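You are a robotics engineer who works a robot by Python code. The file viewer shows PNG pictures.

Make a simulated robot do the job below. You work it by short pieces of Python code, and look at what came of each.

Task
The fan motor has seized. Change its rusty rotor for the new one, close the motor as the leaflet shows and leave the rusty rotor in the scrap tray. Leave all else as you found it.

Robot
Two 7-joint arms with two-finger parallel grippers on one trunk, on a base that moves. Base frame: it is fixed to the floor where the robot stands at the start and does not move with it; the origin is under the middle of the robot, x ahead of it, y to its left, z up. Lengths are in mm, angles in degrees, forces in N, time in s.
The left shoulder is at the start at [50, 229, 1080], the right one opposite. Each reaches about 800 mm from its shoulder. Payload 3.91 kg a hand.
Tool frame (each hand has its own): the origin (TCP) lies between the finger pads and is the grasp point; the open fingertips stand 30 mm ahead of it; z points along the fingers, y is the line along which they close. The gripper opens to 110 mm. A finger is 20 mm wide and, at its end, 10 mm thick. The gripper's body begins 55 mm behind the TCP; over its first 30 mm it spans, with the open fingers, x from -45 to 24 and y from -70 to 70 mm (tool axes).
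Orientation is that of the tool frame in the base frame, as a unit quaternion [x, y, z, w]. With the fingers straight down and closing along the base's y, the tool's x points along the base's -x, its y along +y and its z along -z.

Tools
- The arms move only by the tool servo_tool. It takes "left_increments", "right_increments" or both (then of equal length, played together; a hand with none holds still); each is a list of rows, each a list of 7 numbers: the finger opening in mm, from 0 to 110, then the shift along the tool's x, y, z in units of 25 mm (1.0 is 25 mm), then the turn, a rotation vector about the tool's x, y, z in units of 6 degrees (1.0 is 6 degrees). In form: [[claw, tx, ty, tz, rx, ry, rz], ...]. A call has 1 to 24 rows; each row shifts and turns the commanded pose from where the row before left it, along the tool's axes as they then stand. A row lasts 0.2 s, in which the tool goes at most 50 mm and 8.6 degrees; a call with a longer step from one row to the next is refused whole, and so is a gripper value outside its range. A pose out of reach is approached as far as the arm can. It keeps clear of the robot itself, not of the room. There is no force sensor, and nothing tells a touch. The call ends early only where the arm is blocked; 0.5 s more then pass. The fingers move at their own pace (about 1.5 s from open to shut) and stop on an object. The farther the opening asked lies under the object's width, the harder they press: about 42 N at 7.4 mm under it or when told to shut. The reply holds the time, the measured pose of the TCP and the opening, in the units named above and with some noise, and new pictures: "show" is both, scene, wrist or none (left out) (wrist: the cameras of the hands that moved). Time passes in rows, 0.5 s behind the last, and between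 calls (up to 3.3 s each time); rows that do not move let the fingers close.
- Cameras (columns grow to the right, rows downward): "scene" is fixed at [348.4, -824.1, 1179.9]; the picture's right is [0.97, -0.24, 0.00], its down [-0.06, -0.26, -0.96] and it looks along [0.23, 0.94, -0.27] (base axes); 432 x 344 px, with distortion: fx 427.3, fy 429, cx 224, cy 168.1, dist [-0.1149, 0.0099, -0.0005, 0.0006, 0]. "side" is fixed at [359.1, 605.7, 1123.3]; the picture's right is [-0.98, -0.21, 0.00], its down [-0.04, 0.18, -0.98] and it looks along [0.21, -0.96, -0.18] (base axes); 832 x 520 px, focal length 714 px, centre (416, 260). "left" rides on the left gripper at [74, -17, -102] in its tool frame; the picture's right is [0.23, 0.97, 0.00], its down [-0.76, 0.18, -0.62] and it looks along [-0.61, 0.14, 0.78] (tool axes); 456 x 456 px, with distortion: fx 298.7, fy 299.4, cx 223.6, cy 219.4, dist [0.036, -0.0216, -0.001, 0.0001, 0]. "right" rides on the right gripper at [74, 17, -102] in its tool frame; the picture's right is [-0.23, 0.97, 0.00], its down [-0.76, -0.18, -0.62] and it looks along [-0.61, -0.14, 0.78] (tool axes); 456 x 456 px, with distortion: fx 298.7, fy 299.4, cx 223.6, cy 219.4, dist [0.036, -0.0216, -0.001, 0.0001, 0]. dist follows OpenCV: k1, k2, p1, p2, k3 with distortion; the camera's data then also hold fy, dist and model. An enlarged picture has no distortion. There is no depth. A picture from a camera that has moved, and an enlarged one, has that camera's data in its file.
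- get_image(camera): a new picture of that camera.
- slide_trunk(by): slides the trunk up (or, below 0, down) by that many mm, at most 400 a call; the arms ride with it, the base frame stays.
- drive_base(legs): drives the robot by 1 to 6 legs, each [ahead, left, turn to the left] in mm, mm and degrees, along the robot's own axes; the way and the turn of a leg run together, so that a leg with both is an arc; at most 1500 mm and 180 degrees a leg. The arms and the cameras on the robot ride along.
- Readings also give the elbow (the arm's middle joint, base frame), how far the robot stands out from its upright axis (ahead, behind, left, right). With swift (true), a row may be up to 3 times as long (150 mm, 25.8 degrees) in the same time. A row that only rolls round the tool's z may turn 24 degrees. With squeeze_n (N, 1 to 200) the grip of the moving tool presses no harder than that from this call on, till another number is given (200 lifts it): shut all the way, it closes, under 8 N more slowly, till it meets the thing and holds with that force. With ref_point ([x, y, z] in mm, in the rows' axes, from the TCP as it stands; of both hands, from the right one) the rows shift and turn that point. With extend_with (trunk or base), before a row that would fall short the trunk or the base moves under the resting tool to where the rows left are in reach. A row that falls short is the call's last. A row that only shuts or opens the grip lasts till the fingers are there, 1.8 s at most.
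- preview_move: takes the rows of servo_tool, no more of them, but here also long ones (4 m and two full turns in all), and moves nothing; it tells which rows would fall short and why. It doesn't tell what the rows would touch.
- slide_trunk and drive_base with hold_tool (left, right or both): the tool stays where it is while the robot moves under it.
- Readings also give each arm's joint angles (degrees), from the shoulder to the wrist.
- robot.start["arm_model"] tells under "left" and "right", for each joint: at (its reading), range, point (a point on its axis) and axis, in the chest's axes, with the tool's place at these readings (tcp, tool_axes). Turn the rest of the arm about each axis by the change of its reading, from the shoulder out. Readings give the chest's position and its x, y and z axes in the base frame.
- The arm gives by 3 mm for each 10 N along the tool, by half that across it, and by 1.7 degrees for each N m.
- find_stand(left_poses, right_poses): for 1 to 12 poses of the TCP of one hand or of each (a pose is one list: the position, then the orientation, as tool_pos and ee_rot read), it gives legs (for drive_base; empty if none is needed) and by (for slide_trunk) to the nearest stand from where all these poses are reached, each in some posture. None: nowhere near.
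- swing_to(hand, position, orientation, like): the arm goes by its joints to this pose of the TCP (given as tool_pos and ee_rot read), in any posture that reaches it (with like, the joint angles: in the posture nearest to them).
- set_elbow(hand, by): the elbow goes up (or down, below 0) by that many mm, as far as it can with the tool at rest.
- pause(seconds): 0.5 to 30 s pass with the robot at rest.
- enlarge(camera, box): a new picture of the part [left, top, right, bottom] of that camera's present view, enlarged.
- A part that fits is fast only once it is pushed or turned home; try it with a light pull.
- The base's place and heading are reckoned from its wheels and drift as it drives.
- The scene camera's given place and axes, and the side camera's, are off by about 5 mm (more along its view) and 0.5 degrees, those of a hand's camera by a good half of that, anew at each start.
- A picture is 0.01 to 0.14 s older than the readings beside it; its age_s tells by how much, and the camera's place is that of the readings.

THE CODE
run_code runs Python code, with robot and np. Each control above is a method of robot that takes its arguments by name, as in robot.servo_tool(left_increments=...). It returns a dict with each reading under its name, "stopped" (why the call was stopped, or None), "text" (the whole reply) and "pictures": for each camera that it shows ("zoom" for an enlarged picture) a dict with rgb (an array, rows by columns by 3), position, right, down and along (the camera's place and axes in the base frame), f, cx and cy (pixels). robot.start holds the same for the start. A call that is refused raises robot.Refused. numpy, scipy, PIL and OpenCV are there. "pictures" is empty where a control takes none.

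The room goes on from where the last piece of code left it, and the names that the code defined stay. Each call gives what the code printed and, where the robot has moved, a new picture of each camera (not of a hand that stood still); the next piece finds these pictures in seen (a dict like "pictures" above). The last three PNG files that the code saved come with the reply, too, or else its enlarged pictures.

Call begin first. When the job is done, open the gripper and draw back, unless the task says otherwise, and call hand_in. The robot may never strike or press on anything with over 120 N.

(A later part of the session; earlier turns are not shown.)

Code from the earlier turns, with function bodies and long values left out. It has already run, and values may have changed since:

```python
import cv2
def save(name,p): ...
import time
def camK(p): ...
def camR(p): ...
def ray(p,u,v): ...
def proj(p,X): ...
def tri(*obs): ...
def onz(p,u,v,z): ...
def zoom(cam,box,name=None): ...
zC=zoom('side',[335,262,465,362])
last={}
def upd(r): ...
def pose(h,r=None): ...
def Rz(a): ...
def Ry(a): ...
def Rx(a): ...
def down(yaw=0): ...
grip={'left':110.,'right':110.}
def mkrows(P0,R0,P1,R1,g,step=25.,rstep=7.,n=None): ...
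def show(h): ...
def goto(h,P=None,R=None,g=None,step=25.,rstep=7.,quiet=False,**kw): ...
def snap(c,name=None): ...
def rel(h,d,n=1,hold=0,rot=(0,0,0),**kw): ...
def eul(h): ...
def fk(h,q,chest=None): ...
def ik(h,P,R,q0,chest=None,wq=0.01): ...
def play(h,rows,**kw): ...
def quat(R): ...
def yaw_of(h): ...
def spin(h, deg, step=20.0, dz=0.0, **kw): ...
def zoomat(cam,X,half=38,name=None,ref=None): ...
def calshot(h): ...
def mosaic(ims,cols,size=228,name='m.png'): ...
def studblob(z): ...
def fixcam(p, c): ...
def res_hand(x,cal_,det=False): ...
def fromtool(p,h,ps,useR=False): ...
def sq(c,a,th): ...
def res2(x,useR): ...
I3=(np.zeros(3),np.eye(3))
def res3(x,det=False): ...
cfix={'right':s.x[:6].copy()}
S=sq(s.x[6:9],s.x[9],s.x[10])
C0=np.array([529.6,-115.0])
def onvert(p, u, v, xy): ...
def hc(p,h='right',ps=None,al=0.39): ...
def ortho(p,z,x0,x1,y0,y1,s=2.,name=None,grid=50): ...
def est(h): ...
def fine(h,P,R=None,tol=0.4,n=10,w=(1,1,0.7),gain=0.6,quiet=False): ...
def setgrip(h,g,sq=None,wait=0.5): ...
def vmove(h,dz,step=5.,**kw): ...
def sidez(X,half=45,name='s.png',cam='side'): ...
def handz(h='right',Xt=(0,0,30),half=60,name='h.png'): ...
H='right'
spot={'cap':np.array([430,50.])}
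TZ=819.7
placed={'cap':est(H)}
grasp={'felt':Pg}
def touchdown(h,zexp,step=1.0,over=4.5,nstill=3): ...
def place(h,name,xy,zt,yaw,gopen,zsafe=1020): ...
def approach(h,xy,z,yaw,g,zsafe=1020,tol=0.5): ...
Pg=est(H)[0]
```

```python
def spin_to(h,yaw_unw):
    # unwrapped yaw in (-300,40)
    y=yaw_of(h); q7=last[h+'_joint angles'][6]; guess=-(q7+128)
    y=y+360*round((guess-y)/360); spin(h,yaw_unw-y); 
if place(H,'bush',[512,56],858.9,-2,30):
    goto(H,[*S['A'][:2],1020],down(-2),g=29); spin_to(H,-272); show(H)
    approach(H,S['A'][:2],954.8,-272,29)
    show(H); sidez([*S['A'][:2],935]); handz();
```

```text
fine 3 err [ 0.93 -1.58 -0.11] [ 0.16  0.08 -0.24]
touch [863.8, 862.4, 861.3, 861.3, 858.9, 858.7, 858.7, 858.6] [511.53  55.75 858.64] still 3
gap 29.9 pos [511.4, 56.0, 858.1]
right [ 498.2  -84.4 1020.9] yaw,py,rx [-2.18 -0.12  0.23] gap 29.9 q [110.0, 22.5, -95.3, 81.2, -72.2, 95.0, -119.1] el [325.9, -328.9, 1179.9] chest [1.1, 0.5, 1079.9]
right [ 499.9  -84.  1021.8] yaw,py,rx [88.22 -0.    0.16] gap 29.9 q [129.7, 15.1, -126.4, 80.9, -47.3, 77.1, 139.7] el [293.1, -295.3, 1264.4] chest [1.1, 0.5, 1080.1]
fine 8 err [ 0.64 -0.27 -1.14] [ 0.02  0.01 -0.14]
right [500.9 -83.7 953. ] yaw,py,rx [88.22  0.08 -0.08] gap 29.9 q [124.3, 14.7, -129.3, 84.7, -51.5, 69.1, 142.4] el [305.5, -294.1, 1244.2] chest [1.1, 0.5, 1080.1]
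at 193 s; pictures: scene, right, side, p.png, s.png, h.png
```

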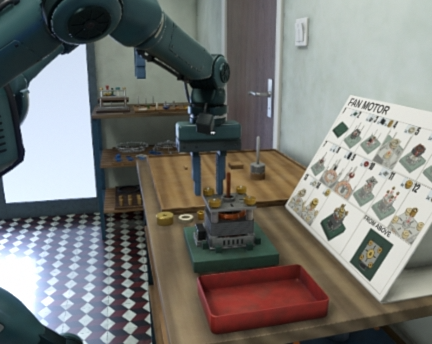

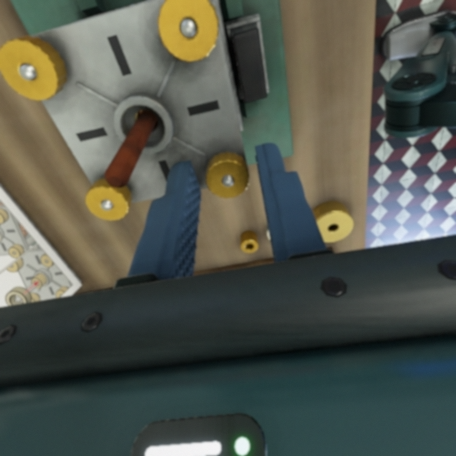

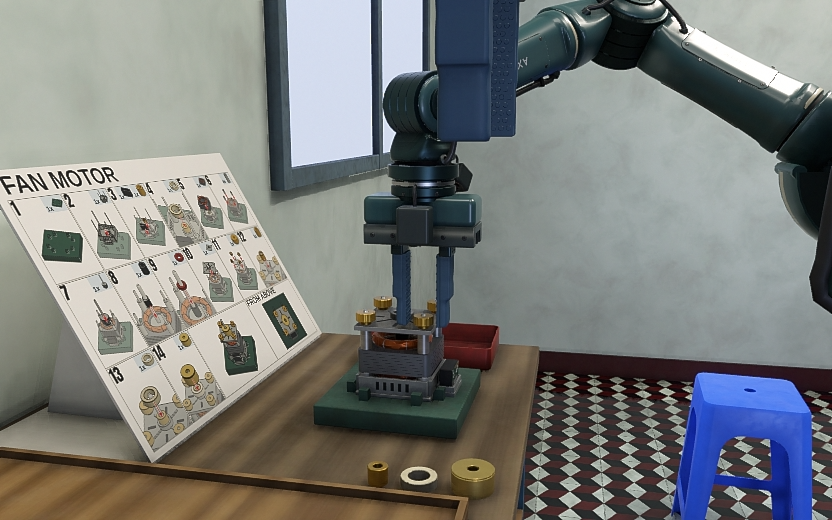

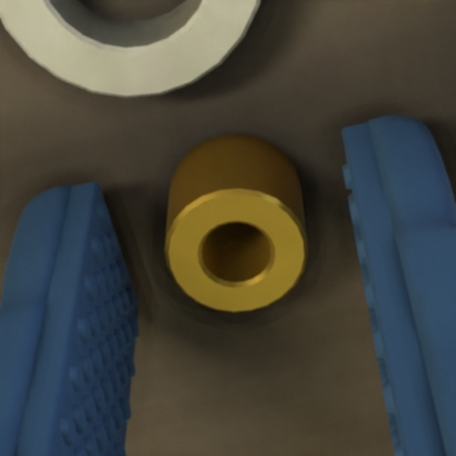

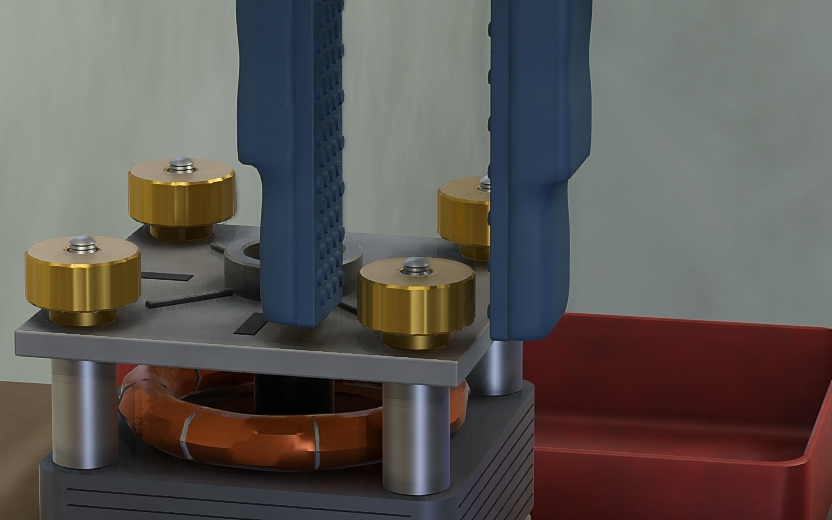

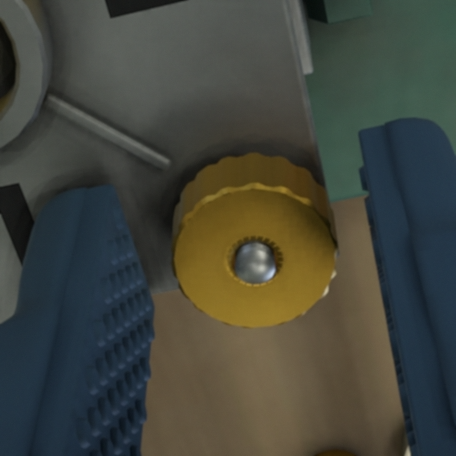

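```python
def toolcam(z,h='right'): return fixcam(fromtool(z,h,I3),cfix[h])
def stud_in_tool(zstud,h='right'):
    z=handz(h,Xt=(0,0,20),half=38,name=None); b=studblob(z)
    if b is None: return None
    P,R=est(h); X=onz(z,b[0],b[1],zstud); o,w=ray(z,b[0],b[1]); X=o+w*(zstud-o[2])/w[2]; return (X-P).round(2)
print(stud_in_tool(934.3))
vmove(H,1,hold=1); print(est(H)[0].round(2))
setgrip(H,0,sq=40,wait=1); print(est(H)[0].round(2),stud_in_tool(934.3))
for i in range(3):
    spin(H,20,step=7); print(est(H)[0].round(2),eul(H),last['right_finger_gap'],stud_in_tool(934.3))
sidez([*S['A'][:2],915],half=60); handz();
```

```text
[ -0.61  -0.45 -19.36]
[499.99 -83.19 955.22]
gap 19.8 pos [499.7, -83.0, 954.9]
[499.87 -83.19 955.38] [ -0.19  -0.29 -21.08]
[499.86 -83.31 955.88] [108.07  -0.12  -0.23] 19.8 [ -0.11  -0.   -21.58]
[499.58 -82.85 955.3 ] [128.2   -0.1   -0.05] 19.8 [  0.05  -0.31 -21.  ]
[500.3  -82.92 955.45] [148.31  -0.22  -0.06] 19.8 [  0.16  -0.19 -21.15]
at 198 s; pictures: scene, right, side, s.png, h.png
```

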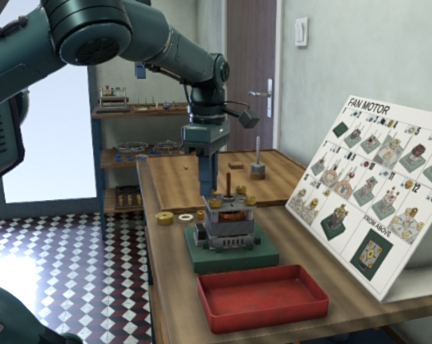

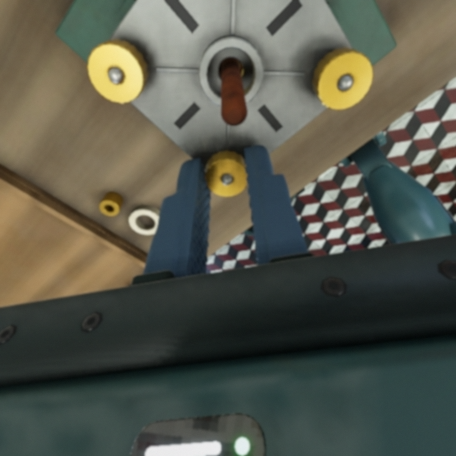

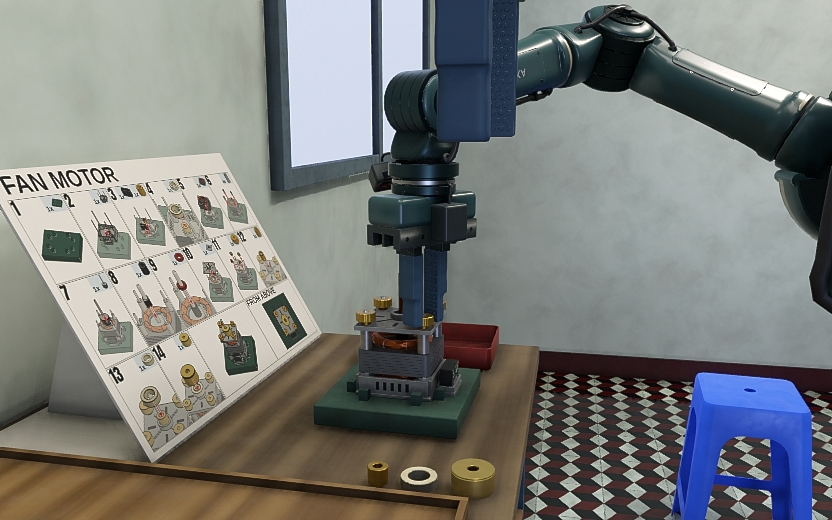

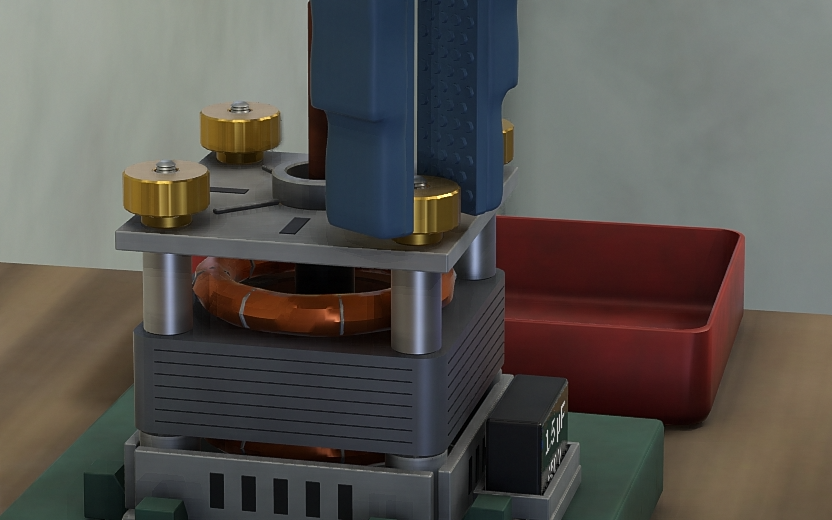

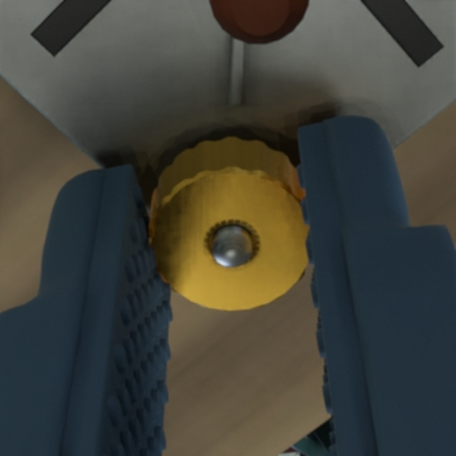

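```python
for i in range(4):
    spin(H,60,step=12); print(est(H)[0].round(2),eul(H),last['right_finger_gap'],last['right_joint angles'][6])
handz(name='a.png')
setgrip(H,29); print(est(H)[0].round(2))
spin(H,-300,step=20); show(H); print(est(H)[0].round(2))
z=sidez([*S['A'][:2],930],half=44); handz();
```

```text
[499.08 -83.25 955.47] [-151.76   -0.11    0.03] 19.8 29.1
[499.23 -83.29 955.68] [-91.78  -0.16  -0.16] 19.8 -29.3
[498.92 -82.93 957.  ] [-31.8   -0.03   0.11] 19.8 -88.2
[499.04 -83.39 957.11] [28.35 -0.08  0.14] 19.8 -147.9
gap 28.8 pos [499.2, -82.6, 957.1]
[499.23 -82.79 956.85]
right [500.5 -82.6 955.1] yaw,py,rx [88.06 -0.08 -0.08] gap 28.8 q [123.5, 15.5, -127.8, 84.8, -53.1, 69.8, 143.4] el [311.1, -299.1, 1234.2] chest [0.6, 0.1, 1081.9]
[500.29 -82.82 955.37]
at 208 s; pictures: scene, right, side, a.png, s.png, h.png
```

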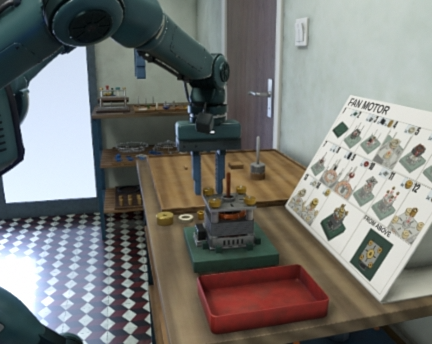

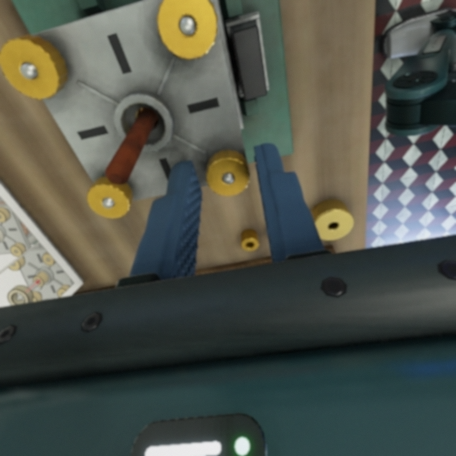

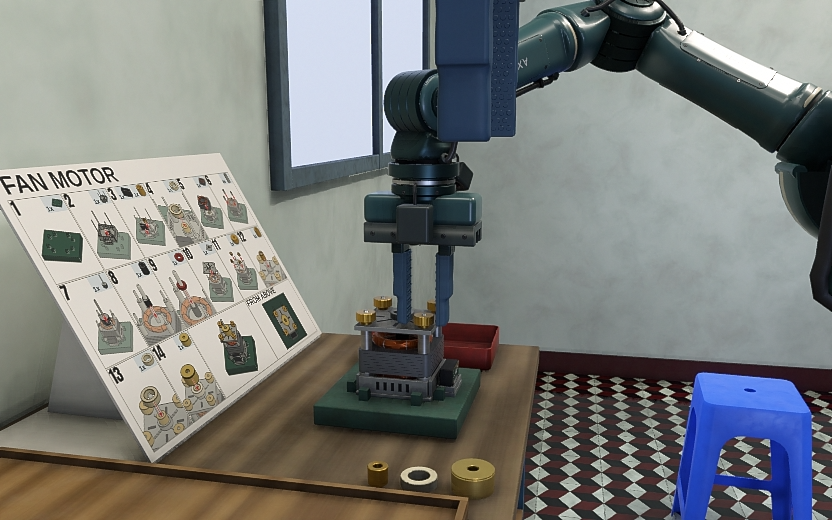

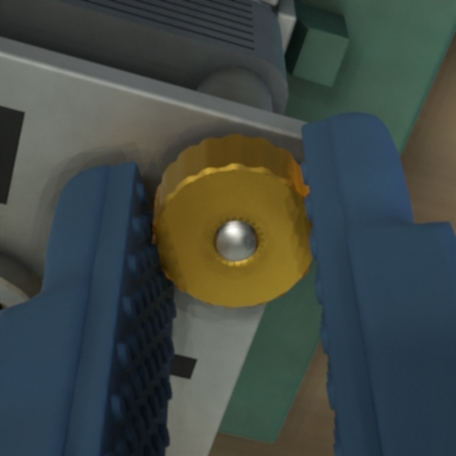

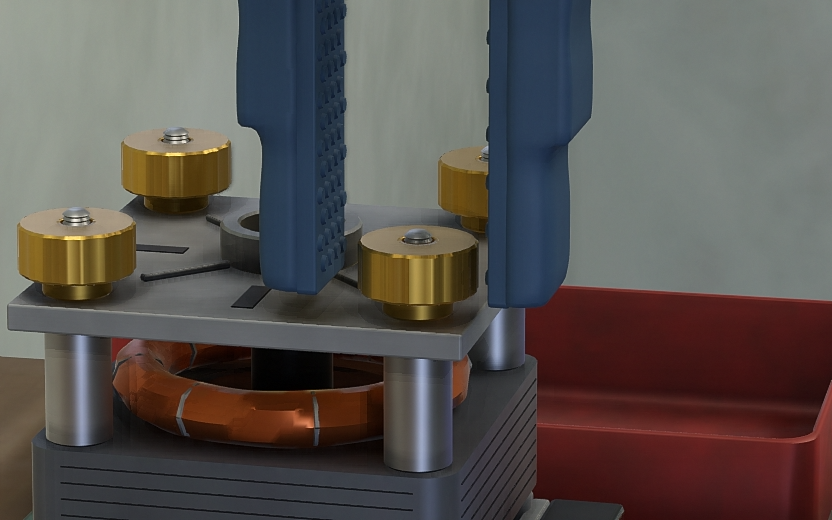

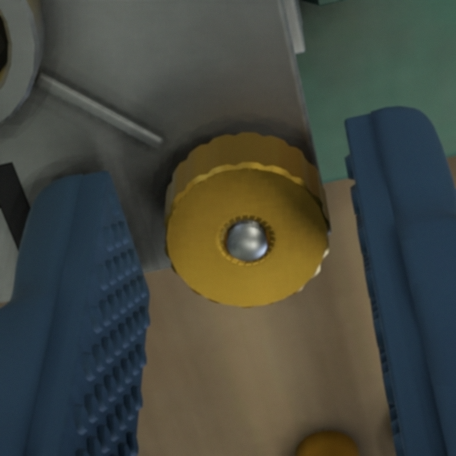

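```python
def goldmask(rgb):
    hsv=cv2.cvtColor(cv2.GaussianBlur(rgb,(0,0),0.8),cv2.COLOR_RGB2HSV).astype(int)
    return (hsv[...,0]>13)&(hsv[...,0]<30)&(hsv[...,1]>150)&(hsv[...,2]>25)
def rect(z,xy,z0,z1,w=25,s=8.):
    # resample onto the vertical plane through xy that faces the camera
    o=z['position']; n=np.r_[np.array(xy[:2])-o[:2],0]; n/=np.linalg.norm(n); t=np.array([n[1],-n[0],0])
    a=np.arange(-w,w,1/s); zz=np.arange(z1,z0,-1/s); Z,A=np.meshgrid(zz,a,indexing='ij')
    X=np.r_[xy[:2],0]+A[...,None]*t+Z[...,None]*np.array([0,0,1.])
    uv=proj(z,X.reshape(-1,3)).reshape(Z.shape+(2,)).astype(np.float32)
    return cv2.remap(z['rgb'],uv[...,0],uv[...,1],cv2.INTER_CUBIC)
zref=fixcam(zC,cfix['side'])
def nutrise(k,name=None):
    z=sidez([*S[k][:2],932],half=44,name=None)
    T=rect(zref,S[k],925,931.5,w=7).astype(np.float32); I=rect(z,S[k],918,950,w=9).astype(np.float32)
    # the template is the front of the knurl with its bright top rim
    T=rect(zref,S[k],921.5,931.5,w=7).astype(np.float32)
    m=cv2.matchTemplate(I.mean(2).mean(1,keepdims=True)*0+ (I[...,0]-I[...,2]).mean(1,keepdims=True),(T[...,0]-T[...,2]).mean(1,keepdims=True),cv2.TM_CCOEFF_NORMED)[:,0]
    i=m.argmax(); 
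    if name: save(name,np.hstack([rect(zref,S[k],910,955),rect(z,S[k],910,955)]))
    return round(950-i/8.-931.5,2),round(float(m[i]),2)
print(nutrise('A','a.png'))
def stroke(k,ztcp,deg=300,dz=0,sq=40,y0=-272):
    fine(H,[*S[k][:2],ztcp],down(y0),tol=0.5,n=6,gain=0.5,w=(1,1,0.4),quiet=True)
    setgrip(H,0,sq=sq,wait=0.5); Pa=est(H)[0]
    n=int(round(abs(deg)/60))
    for i in range(n):
        spin(H,deg/n,step=15)
        if dz: vmove(H,dz/n)
    Pb=est(H)[0]; print(Pa.round(2),Pb.round(2),eul(H),last['right_finger_gap'])
stroke('A',956.3,dz=1.2)
handz(name='b.png'); setgrip(H,29); spin(H,-300,step=20); print(nutrise('A','c.png'))
```

```text
(np.float64(0.5), 0.72)
gap 19.8 pos [499.9, -82.5, 956.2]
[500.1  -82.68 956.2 ] [500.36 -83.76 957.45] [28.13  0.22 -0.06] 19.8
gap 28.4 pos [502.5, -84.1, 957.3]
(np.float64(1.12), 0.75)
at 225 s; pictures: scene, side, a.png, b.png, c.png
```

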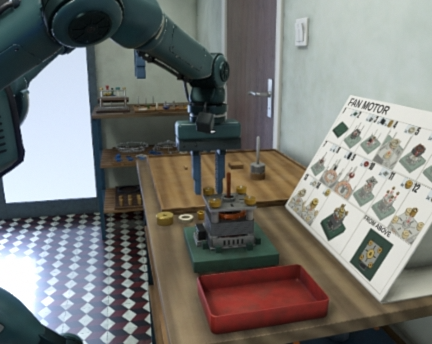

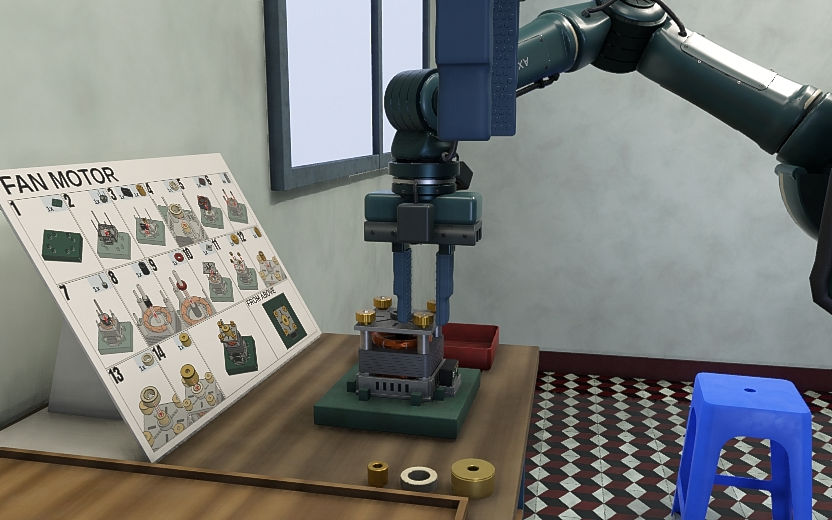

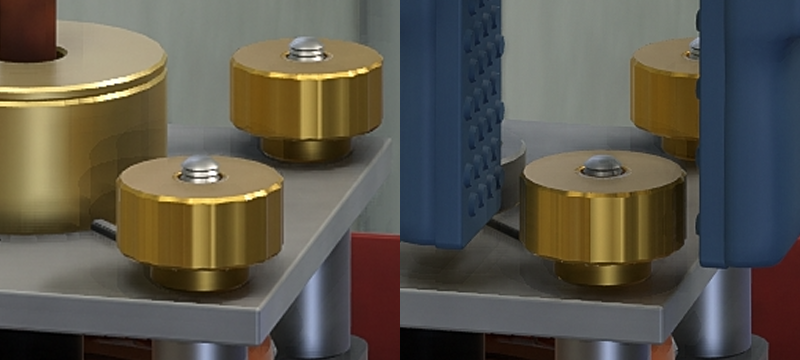

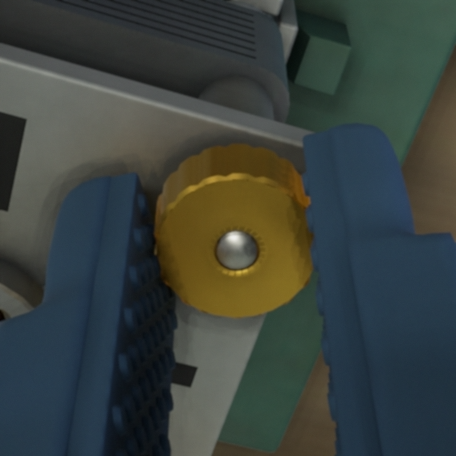

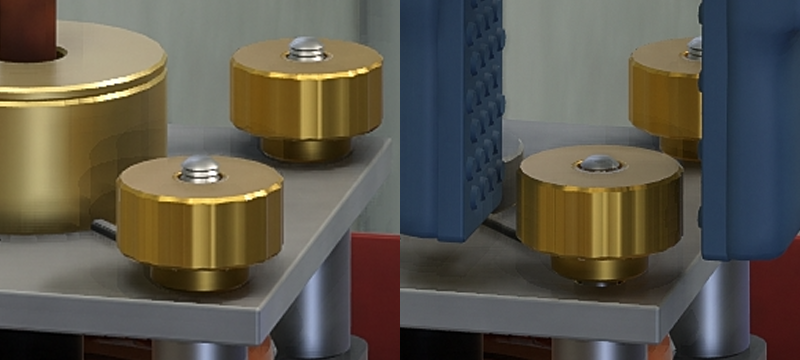

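```python
t0=time.time()
def stroke(k,ztcp,deg=280,sq=30,y0=-272,gopen=29):
    fine(H,[*S[k][:2],ztcp],down(y0),tol=0.6,n=4,gain=0.5,w=(1,1,0.3),quiet=True)
    grip[H]=0.; play(H,[[0,0,0,0,0,0,0]],squeeze_n=sq); upd(robot.pause(seconds=0.5)); Pa=est(H)[0]
    spin(H,deg,step=14); Pb=est(H)[0]; g=last['right_finger_gap']
    grip[H]=gopen; play(H,[[gopen,0,0,0,0,0,0]]); upd(robot.pause(seconds=0.5)); Pc=est(H)[0]
    spin(H,-deg,step=20); Pd=est(H)[0]
    o=np.r_[S[k][:2],ztcp]
    print((Pa-o).round(1),(Pb-o).round(1),(Pc-o).round(1),(Pd-o).round(1),g,end=' ')
rise=1.12
for i in range(4):
    stroke('A',955+rise); r2,c=nutrise('A','c.png'); print(r2,c)
    if r2-rise<0.25: break
    rise=r2
print(time.time()-t0)
```

```text
[ 0.2 -0.4 -0.4] [-0.4  0.2  0.5] [-0.5  0.8  0.4] [-0.2  0.5  1.2] 20.0 1.75 0.72
[-0.1  0.2  1.3] [-0.2 -0.7  1.6] [-0.1  0.3  0.9] [ 0.5 -0.   0.7] 19.6 2.38 0.73
[0.  0.5 0.6] [0.3 0.1 0.2] [ 0.2 -0.2 -0.6] [ 0.6 -1.9 -0.4] 19.5 3.12 0.71
[-0.2 -0.7 -0.6] [ 0.5 -0.3 -0.6] [ 0.5 -0.2 -0.6] [-0.  -0.2  0.1] 19.9 3.0 0.82
136.9912130832672
at 269 s; pictures: scene, side, c.png
```

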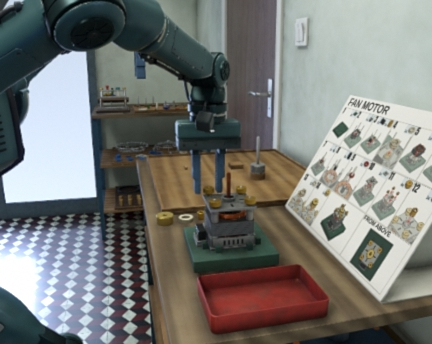

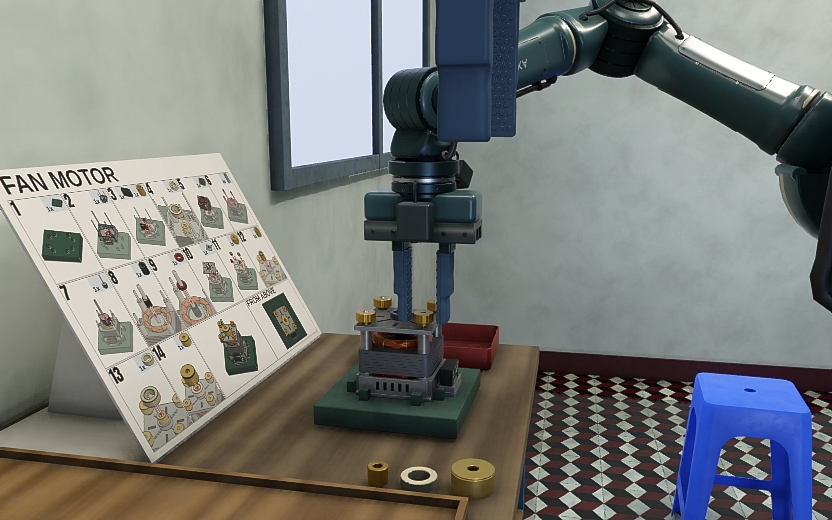

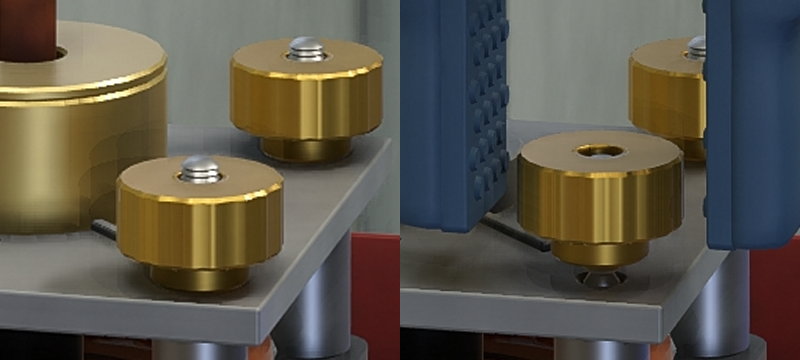

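```python
fine(H,[*S['A'][:2],958],down(-272),tol=0.5,n=4,gain=0.5,w=(1,1,0.3))
setgrip(H,0,sq=20); Pg=est(H)[0]; print(Pg.round(2)); grasp['A']=Pg
for i in range(3):
    vmove(H,1.2,hold=1); print(est(H)[0].round(2),nutrise('A','c.png'))
```

```text
fine 0 err [-0.03 -0.18  0.19] [-0.03 -0.18  0.12]
gap 19.6 pos [500.2, -83.5, 957.7]
[499.71 -83.08 958.44]
[499.55 -82.97 959.71] (np.float64(3.5), 0.8)
[499.05 -82.5  960.68] (np.float64(4.88), 0.72)
[499.56 -82.69 962.23] (np.float64(6.0), 0.69)
at 272 s; pictures: scene, right, side, c.png
```

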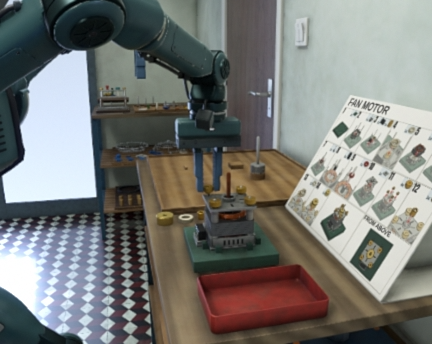

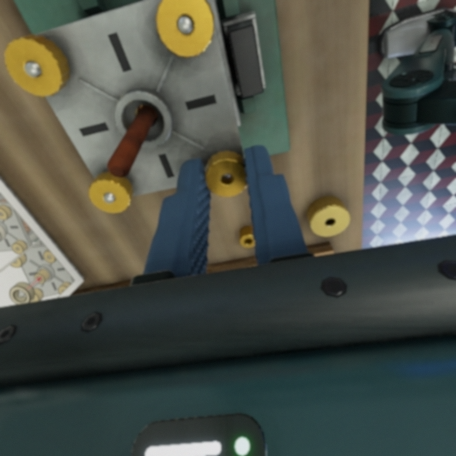

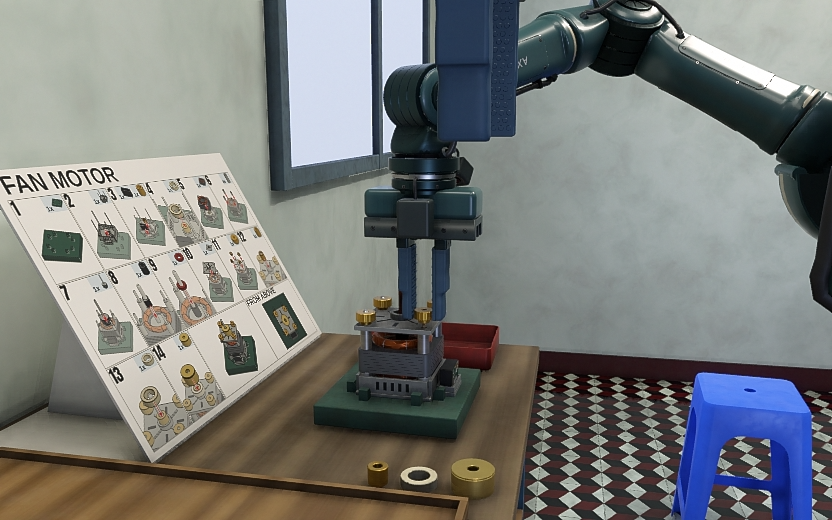

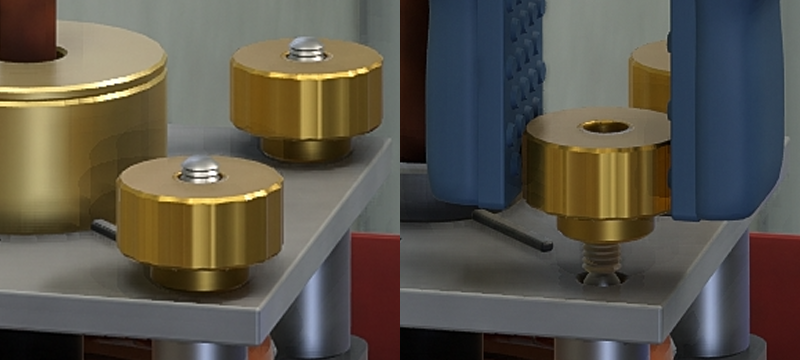

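```python
vmove(H,16,step=2); vmove(H,42,step=10); print(est(H)[0].round(2),last['right_finger_gap'])
spin_to(H,-92)
if place(H,'A',[422,2],TZ+36.2,-92,29):
    goto(H,[*S['B'][:2],1020],down(-92),g=29); spin_to(H,-272)
    approach(H,S['B'][:2],955,-272,29)
    show(H); print(stud_in_tool(934.3),nutrise('B')); sidez([*S['B'][:2],935]); handz();
```

```text
[ 498.34  -81.56 1020.92] 19.6
fine 3 err [-0.42 -0.31  0.56] [ 0.15  0.07 -0.27]
touch [861.5, 859.9, 859.8, 859.0, 857.6, 856.6, 856.6, 855.8, 854.3, 854.3, 854.3, 854.3] [422.35   1.68 854.31] still 3
gap 28.7 pos [421.8, 2.8, 852.0]
right [ 562.3  -85.7 1021.3] yaw,py,rx [-91.94   0.16   0.  ] gap 28.7 q [109.5, 14.0, -100.0, 60.0, -70.9, 95.2, -42.8] el [339.9, -285.7, 1178.1] chest [-1.3, 0.2, 1078.4]
fine 8 err [-0.26  0.52  0.36] [-0.06  0.01  0.09]
right [561.2 -85.  954.9] yaw,py,rx [87.89  0.16  0.  ] gap 28.7 q [113.3, 12.2, -120.1, 65.1, -58.4, 79.2, 135.6] el [336.7, -278.2, 1188.8] chest [-0.1, -0.1, 1079.6]
[  0.1    0.4  -21.06] (np.float64(-0.12), 0.83)
at 307 s; pictures: scene, right, side, p.png, s.png, h.png
```

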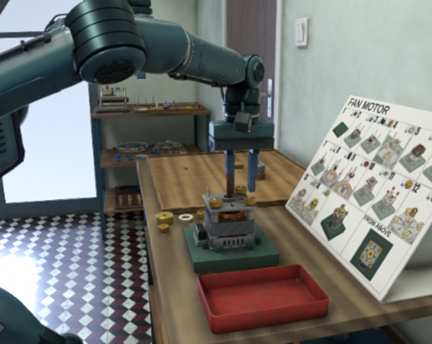

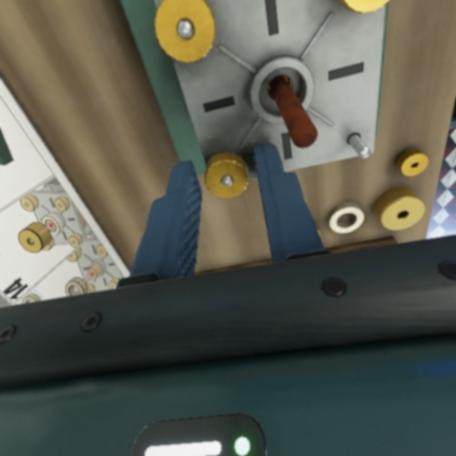

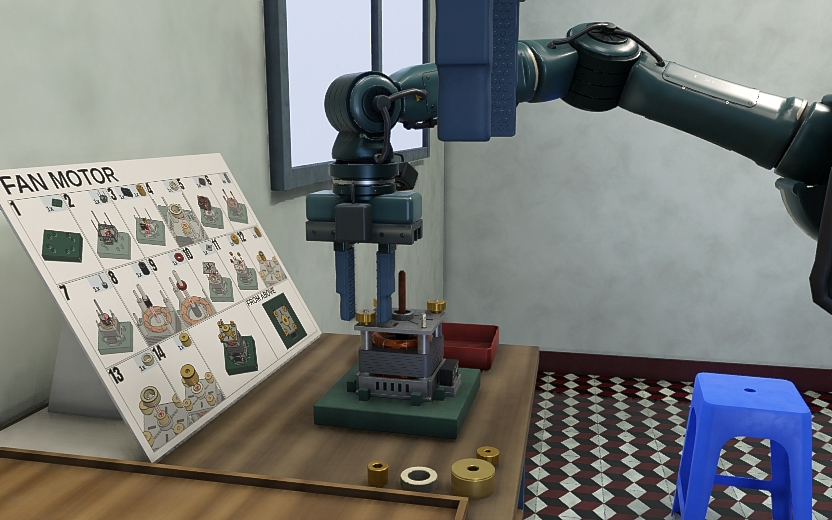

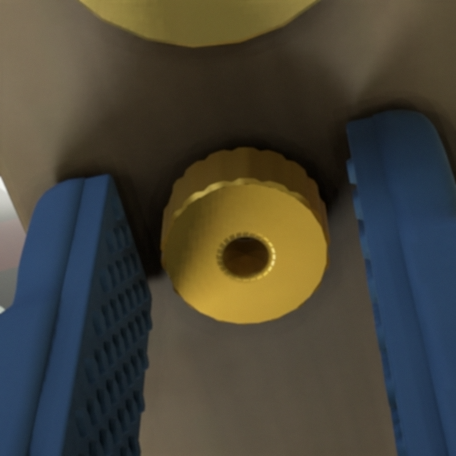

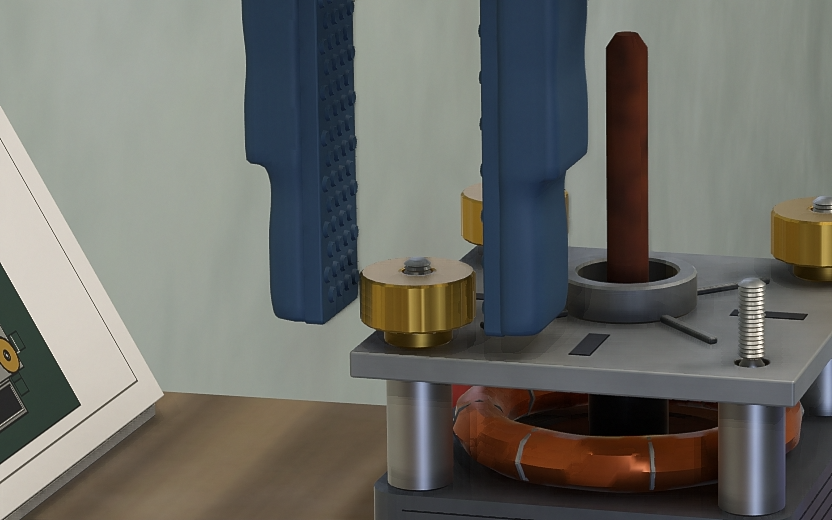

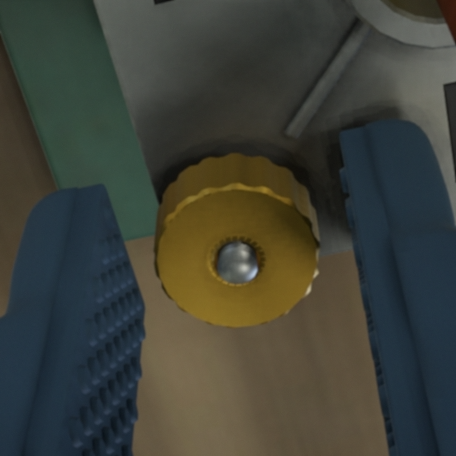

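```python
def unscrew(k,n=6):
    rise=0
    for i in range(n):
        stroke(k,955+min(3.1,0.62*i)); r2,c=nutrise(k,'c.png'); print(r2,c)
    fine(H,[*S[k][:2],958],down(-272),tol=0.5,n=4,gain=0.5,w=(1,1,0.3))
    setgrip(H,0,sq=20); Pg=est(H)[0]; print(Pg.round(2)); grasp[k]=Pg
    for i in range(3):
        vmove(H,1.2,hold=1); print(est(H)[0].round(2),nutrise(k,'c.png'))
unscrew('B')
```

```text
[-0.1  0.6  0.4] [-0.6 -0.3  0.5] [-0.5 -0.3  0.6] [-0.4  0.6  0.2] 20.0 0.5 0.88
[0.3 0.3 0.1] [0.1 0.2 1.2] [ 0.6 -0.4 -0.3] [0.2 0.3 0.1] 19.8 1.0 0.9
[ 0.2 -0.2 -1.5] [-0.2 -0.9 -0.4] [-0.2 -0.9 -0.4] [ 0.3  0.4 -0. ] 19.7 1.62 0.89
[-0.1  0.4 -0.5] [ 0.8  0.2 -1.2] [ 0.8  0.1 -1.2] [ 0.  -0.  -1.9] 19.9 2.38 0.91
[0.3 0.7 0.2] [0.5 0.1 0.8] [ 2.  -0.  -0.2] [-0.2 -0.1  0.1] 19.9 3.12 0.92
[-0.1  0.2 -0.5] [-0.  -1.2 -1. ] [-0.  -1.2 -1. ] [-0.8  0.4  0.1] 20.0 3.25 0.89
fine 4 err [ 0.72  0.16 -0.25] [-0.09 -0.19 -0.21]
gap 19.9 pos [561.2, -85.3, 956.3]
[561.58 -85.21 956.96]
[561.15 -85.26 958.  ] (np.float64(3.88), 0.91)
[561.   -85.01 958.98] (np.float64(5.12), 0.84)
[562.14 -84.96 961.58] (np.float64(6.88), 0.83)
at 379 s; pictures: scene, right, side, c.png
```

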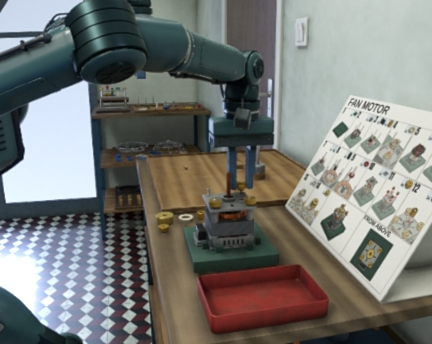

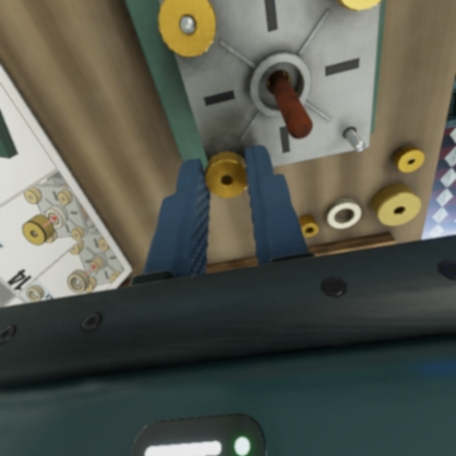

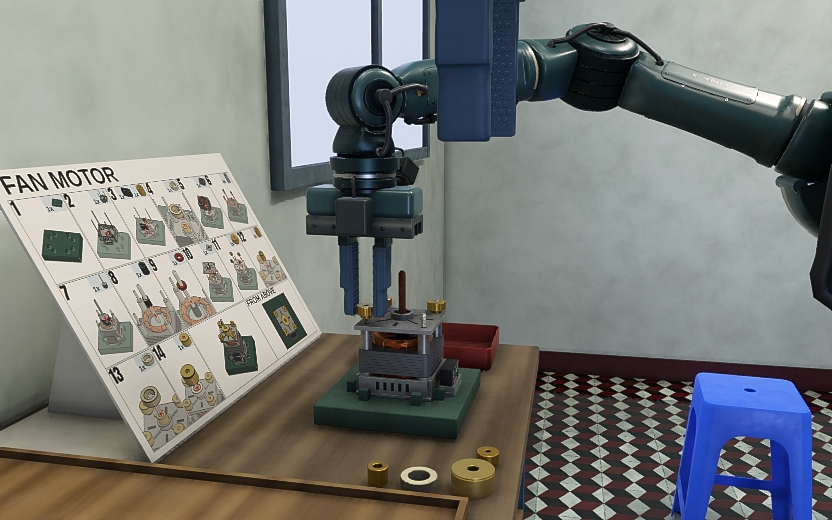

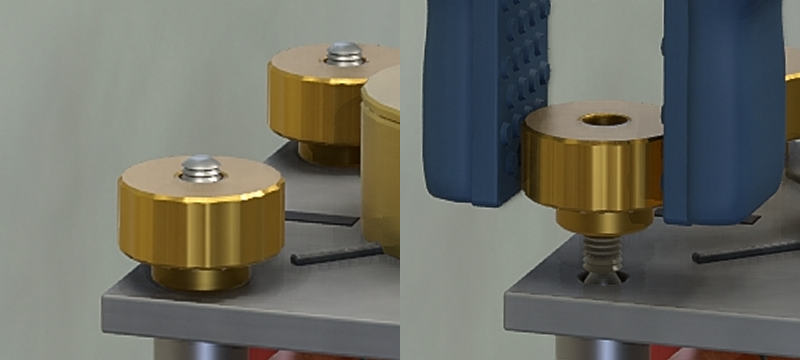

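```python
vmove(H,16,step=2); vmove(H,42,step=10); print(est(H)[0].round(2),last['right_finger_gap'])
zrefA=zref; zref=fixcam(zoom('side',[335,262,465,362]),cfix['side'])
spin_to(H,-92)
if place(H,'B',[463,2],853.8,-92,29):
    goto(H,[*S['C'][:2],1020],down(-92),g=29); spin_to(H,-272)
    approach(H,S['C'][:2],955,-272,29)
    show(H); print(stud_in_tool(934.3),nutrise('C')); sidez([*S['C'][:2],935]); handz();
```

```text
[ 560.51  -84.34 1020.18] 19.9
fine 3 err [ 0.07  0.1  -0.97] [-0.09 -0.07  0.12]
touch [857.8, 857.4, 857.4, 855.0, 854.4, 853.0, 853.0, 852.9, 852.9] [462.76   2.77 852.89] still 3
gap 29.0 pos [462.7, 3.1, 851.3]
right [ 559.2 -148.  1021.3] yaw,py,rx [-91.95   0.32   0.33] gap 29.0 q [108.8, 23.4, -98.3, 65.9, -73.5, 96.6, -45.9] el [326.2, -330.7, 1170.2] chest [-0.1, -0.3, 1080.6]
fine 2 err [ 0.07 -0.38 -0.15] [-0.   -0.07  0.03]
right [ 559.2 -147.6  954.7] yaw,py,rx [88.06  0.16 -0.16] gap 29.0 q [112.8, 22.2, -117.8, 70.9, -63.6, 80.6, 133.1] el [322.8, -329.2, 1184.1] chest [-1.4, -0.3, 1081.5]
[  0.65   0.15 -20.55] (np.float64(0.0), 0.97)
at 410 s; pictures: scene, right, side, p.png, s.png, h.png
```

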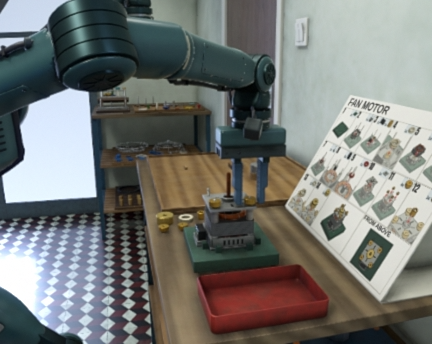

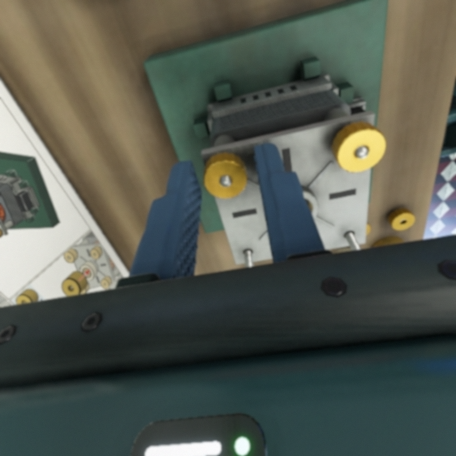

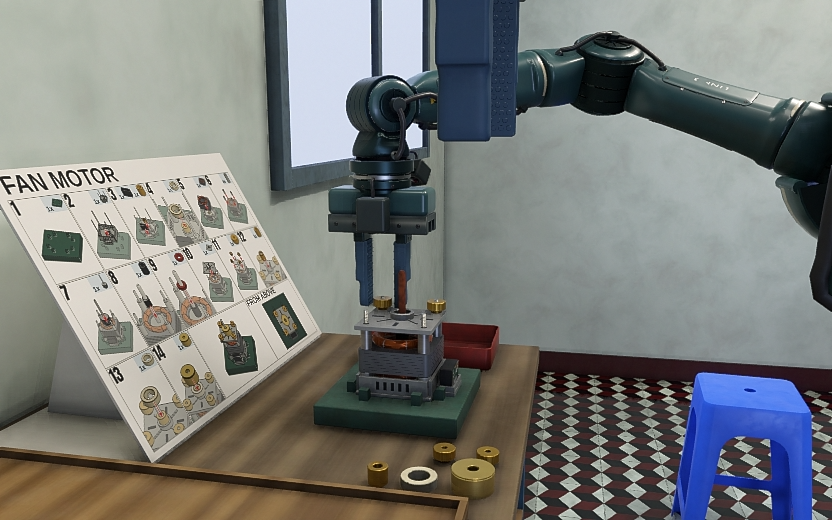

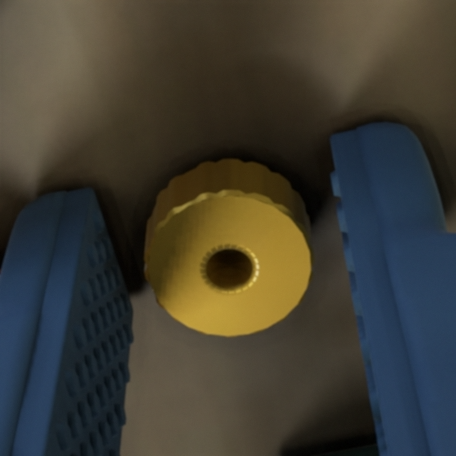

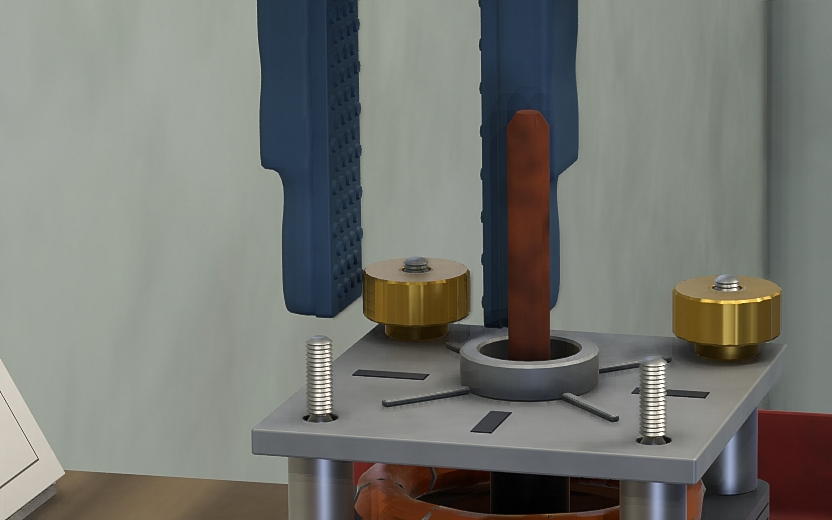

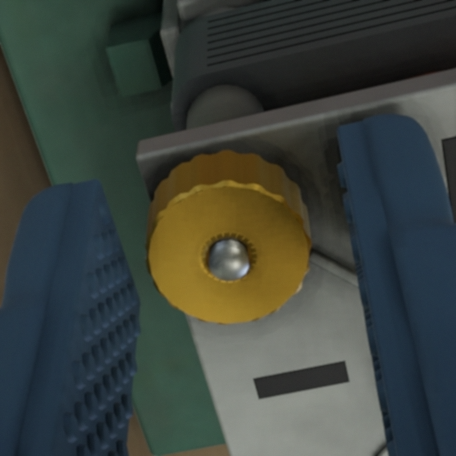

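```python
unscrew('C')
```

```text
[ 0.1 -0.8  0.1] [-1.  -0.9  1.8] [-0.6 -0.4 -0.1] [-0.  -0.3 -0.1] 20.0 0.62 0.98
[ 0.9 -0.7 -0.9] [ 0.2 -0.6 -0.4] [ 0.2 -0.6 -0.4] [ 0.2 -0.2 -1.3] 19.5 1.12 0.98
[ 0.1 -0.7  0.1] [-0.2 -0.2  0.5] [-0.6  0.6  1.5] [-1.3 -0.6  0.2] 19.5 1.75 0.96
[ 1.4 -0.6  0.5] [ 2.  -1.1  1. ] [ 1.8 -0.7 -1.2] [ 1.3  0.3 -0.8] 20.0 2.38 0.95
[ 0.2  0.5 -0.4] [ 1.8 -0.2 -0.3] [ 0.8  0.3 -1. ] [ 0.7  0.8 -1.1] 19.6 3.0 0.98
[ 0.2 -0.5 -0.1] [-0.  -0.4 -0.3] [0.2 0.  0.1] [-0.1 -0.5 -0.5] 19.6 3.0 0.95
fine 4 err [ 0.17 -0.27  0.39] [ 0.09  0.04 -0.05]
gap 20.1 pos [560.0, -147.6, 958.8]
[ 559.65 -147.32  958.49]
[ 560.61 -147.09  959.55] (np.float64(3.75), 0.92)
[ 560.2  -146.14  960.93] (np.float64(4.75), 0.91)
[ 560.68 -147.39  962.29] (np.float64(5.88), 0.93)
at 486 s; pictures: scene, right, side, c.png
```

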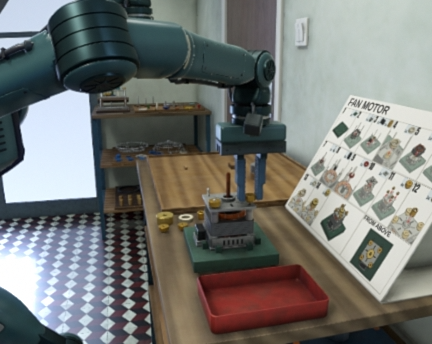

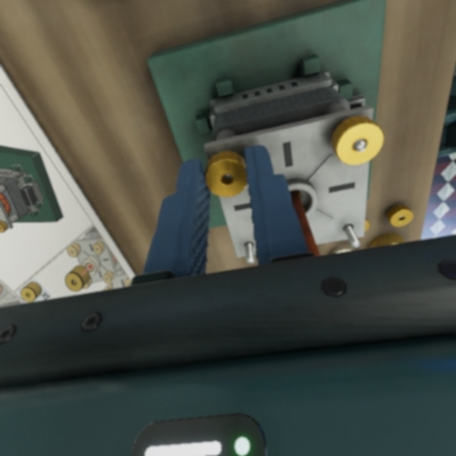

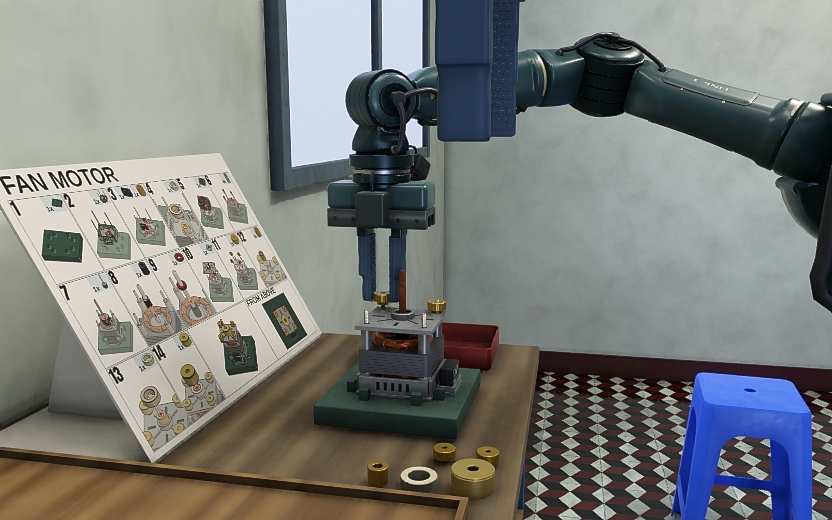

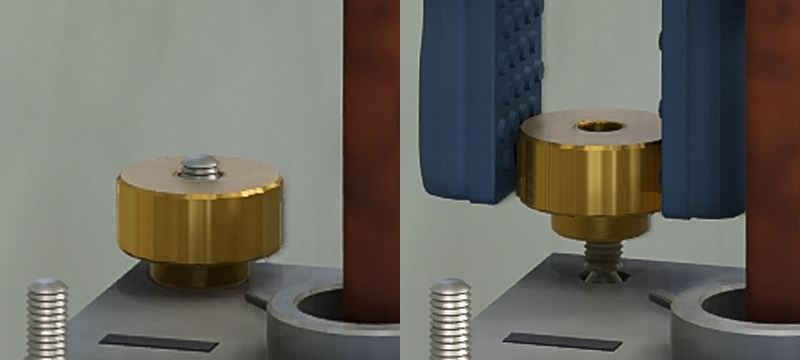

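```python
def place(h,name,xy,zt,yaw,gopen,zsafe=1020,back=3):
    xy=np.array(xy,float); spot[name]=xy
    goto(h,[*xy,zsafe],down(yaw),step=20,quiet=True)
    goto(h,[*xy,zt+25],down(yaw),step=20,quiet=True)
    goto(h,[*xy,zt+6],down(yaw),step=6,quiet=True); fine(h,[*xy,zt+5],down(yaw),tol=0.8,n=3)
    P,still=touchdown(h,zt,over=5.5)
    if still<2: print('no contact felt'); return False
    vmove(h,min(back,still),hold=1); placed[name]=est(h); print(placed[name][0].round(2)); setgrip(h,gopen); handz(h,name='p.png')
    vmove(h,25,step=8); goto(h,[*xy,zsafe],down(yaw),quiet=True); return True
vmove(H,16,step=2); vmove(H,42,step=10); print(est(H)[0].round(2),last['right_finger_gap'])
spin_to(H,-92)
if place(H,'C',[504,2],854.5,-92,29):
    goto(H,[*S['D'][:2],1020],down(-92),g=29); spin_to(H,-272)
    approach(H,S['D'][:2],955,-272,29)
    show(H); o=stud_in_tool(934.3); print(o,nutrise('D'))
    if o is not None and np.linalg.norm(o[:2])<1.5: unscrew('D')
```

```text
[ 558.98 -146.34 1020.31] 20.1
fine 3 err [1.   1.09 0.57] [ 0.01 -0.22 -0.16]
touch [860.1, 858.9, 857.8, 856.7, 856.7, 855.0, 854.6, 854.5, 854.5, 854.6] [503.09   2.03 854.56] still 3
[503.1    2.12 854.56]
gap 28.9 pos [504.3, 4.0, 853.1]
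right [ 498.8 -144.  1019.5] yaw,py,rx [-92.11   0.17  -0.16] gap 28.9 q [110.6, 31.5, -96.5, 85.8, -72.9, 95.8, -33.7] el [307.2, -372.4, 1175.2] chest [1.2, 0.7, 1079.3]
fine 5 err [-0.06 -0.28  0.41] [-0.22  0.04  0.03]
right [ 497.1 -145.   955.1] yaw,py,rx [88.06 -0.    0.16] gap 28.9 q [118.1, 29.3, -118.6, 89.9, -64.9, 77.3, 143.4] el [302.9, -366.1, 1201.5] chest [1.2, 0.6, 1079.1]
[  0.07  -0.28 -21.11] (np.float64(-0.12), 0.95)
[ 0.1 -0.3  0.5] [0.5 0.4 1. ] [0.5 0.2 0.9] [-0.1 -0.8  0.4] 19.8 0.38 0.94
[ 0.5  0.  -0.1] [ 0.4 -0.4  1.9] [-0.8 -0.5  0.7] [-0.9 -0.1 -0.1] 19.8 1.0 0.96
[ 0.   0.3 -0.4] [0.7 0.3 0.4] [ 0.2  0.2 -0. ] [-0.3  0.3 -0.1] 19.5 1.62 0.95
[-0.5  0.4 -0.6] [ 0.   0.  -0.5] [-0.1  0.1 -0.6] [ 0.1  0.2 -0.2] 19.8 2.25 0.95
[ 0.1  0.1 -0.8] [-0.3  0.1 -0.2] [-0.3  0.1 -0.2] [ 0.1  0.4 -1. ] 19.8 2.88 0.93
[ 0.6 -0.4 -1.4] [ 0.1  0.  -1.4] [ 0.2  0.  -1.5] [-0.1 -1.2 -0.9] 19.7 3.0 0.94
fine 2 err [-0.02 -0.38 -1.  ] [ 0.09 -0.05 -0.11]
gap 20.0 pos [497.7, -145.1, 956.6]
[ 497.55 -145.24  956.94]
[ 496.93 -144.34  957.88] (np.float64(3.88), 0.95)
[ 497.47 -144.39  958.14] (np.float64(4.62), 0.94)
[ 497.7  -144.67  960.96] (np.float64(6.62), 0.91)
at 590 s; pictures: scene, right, side, p.png, c.png
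```

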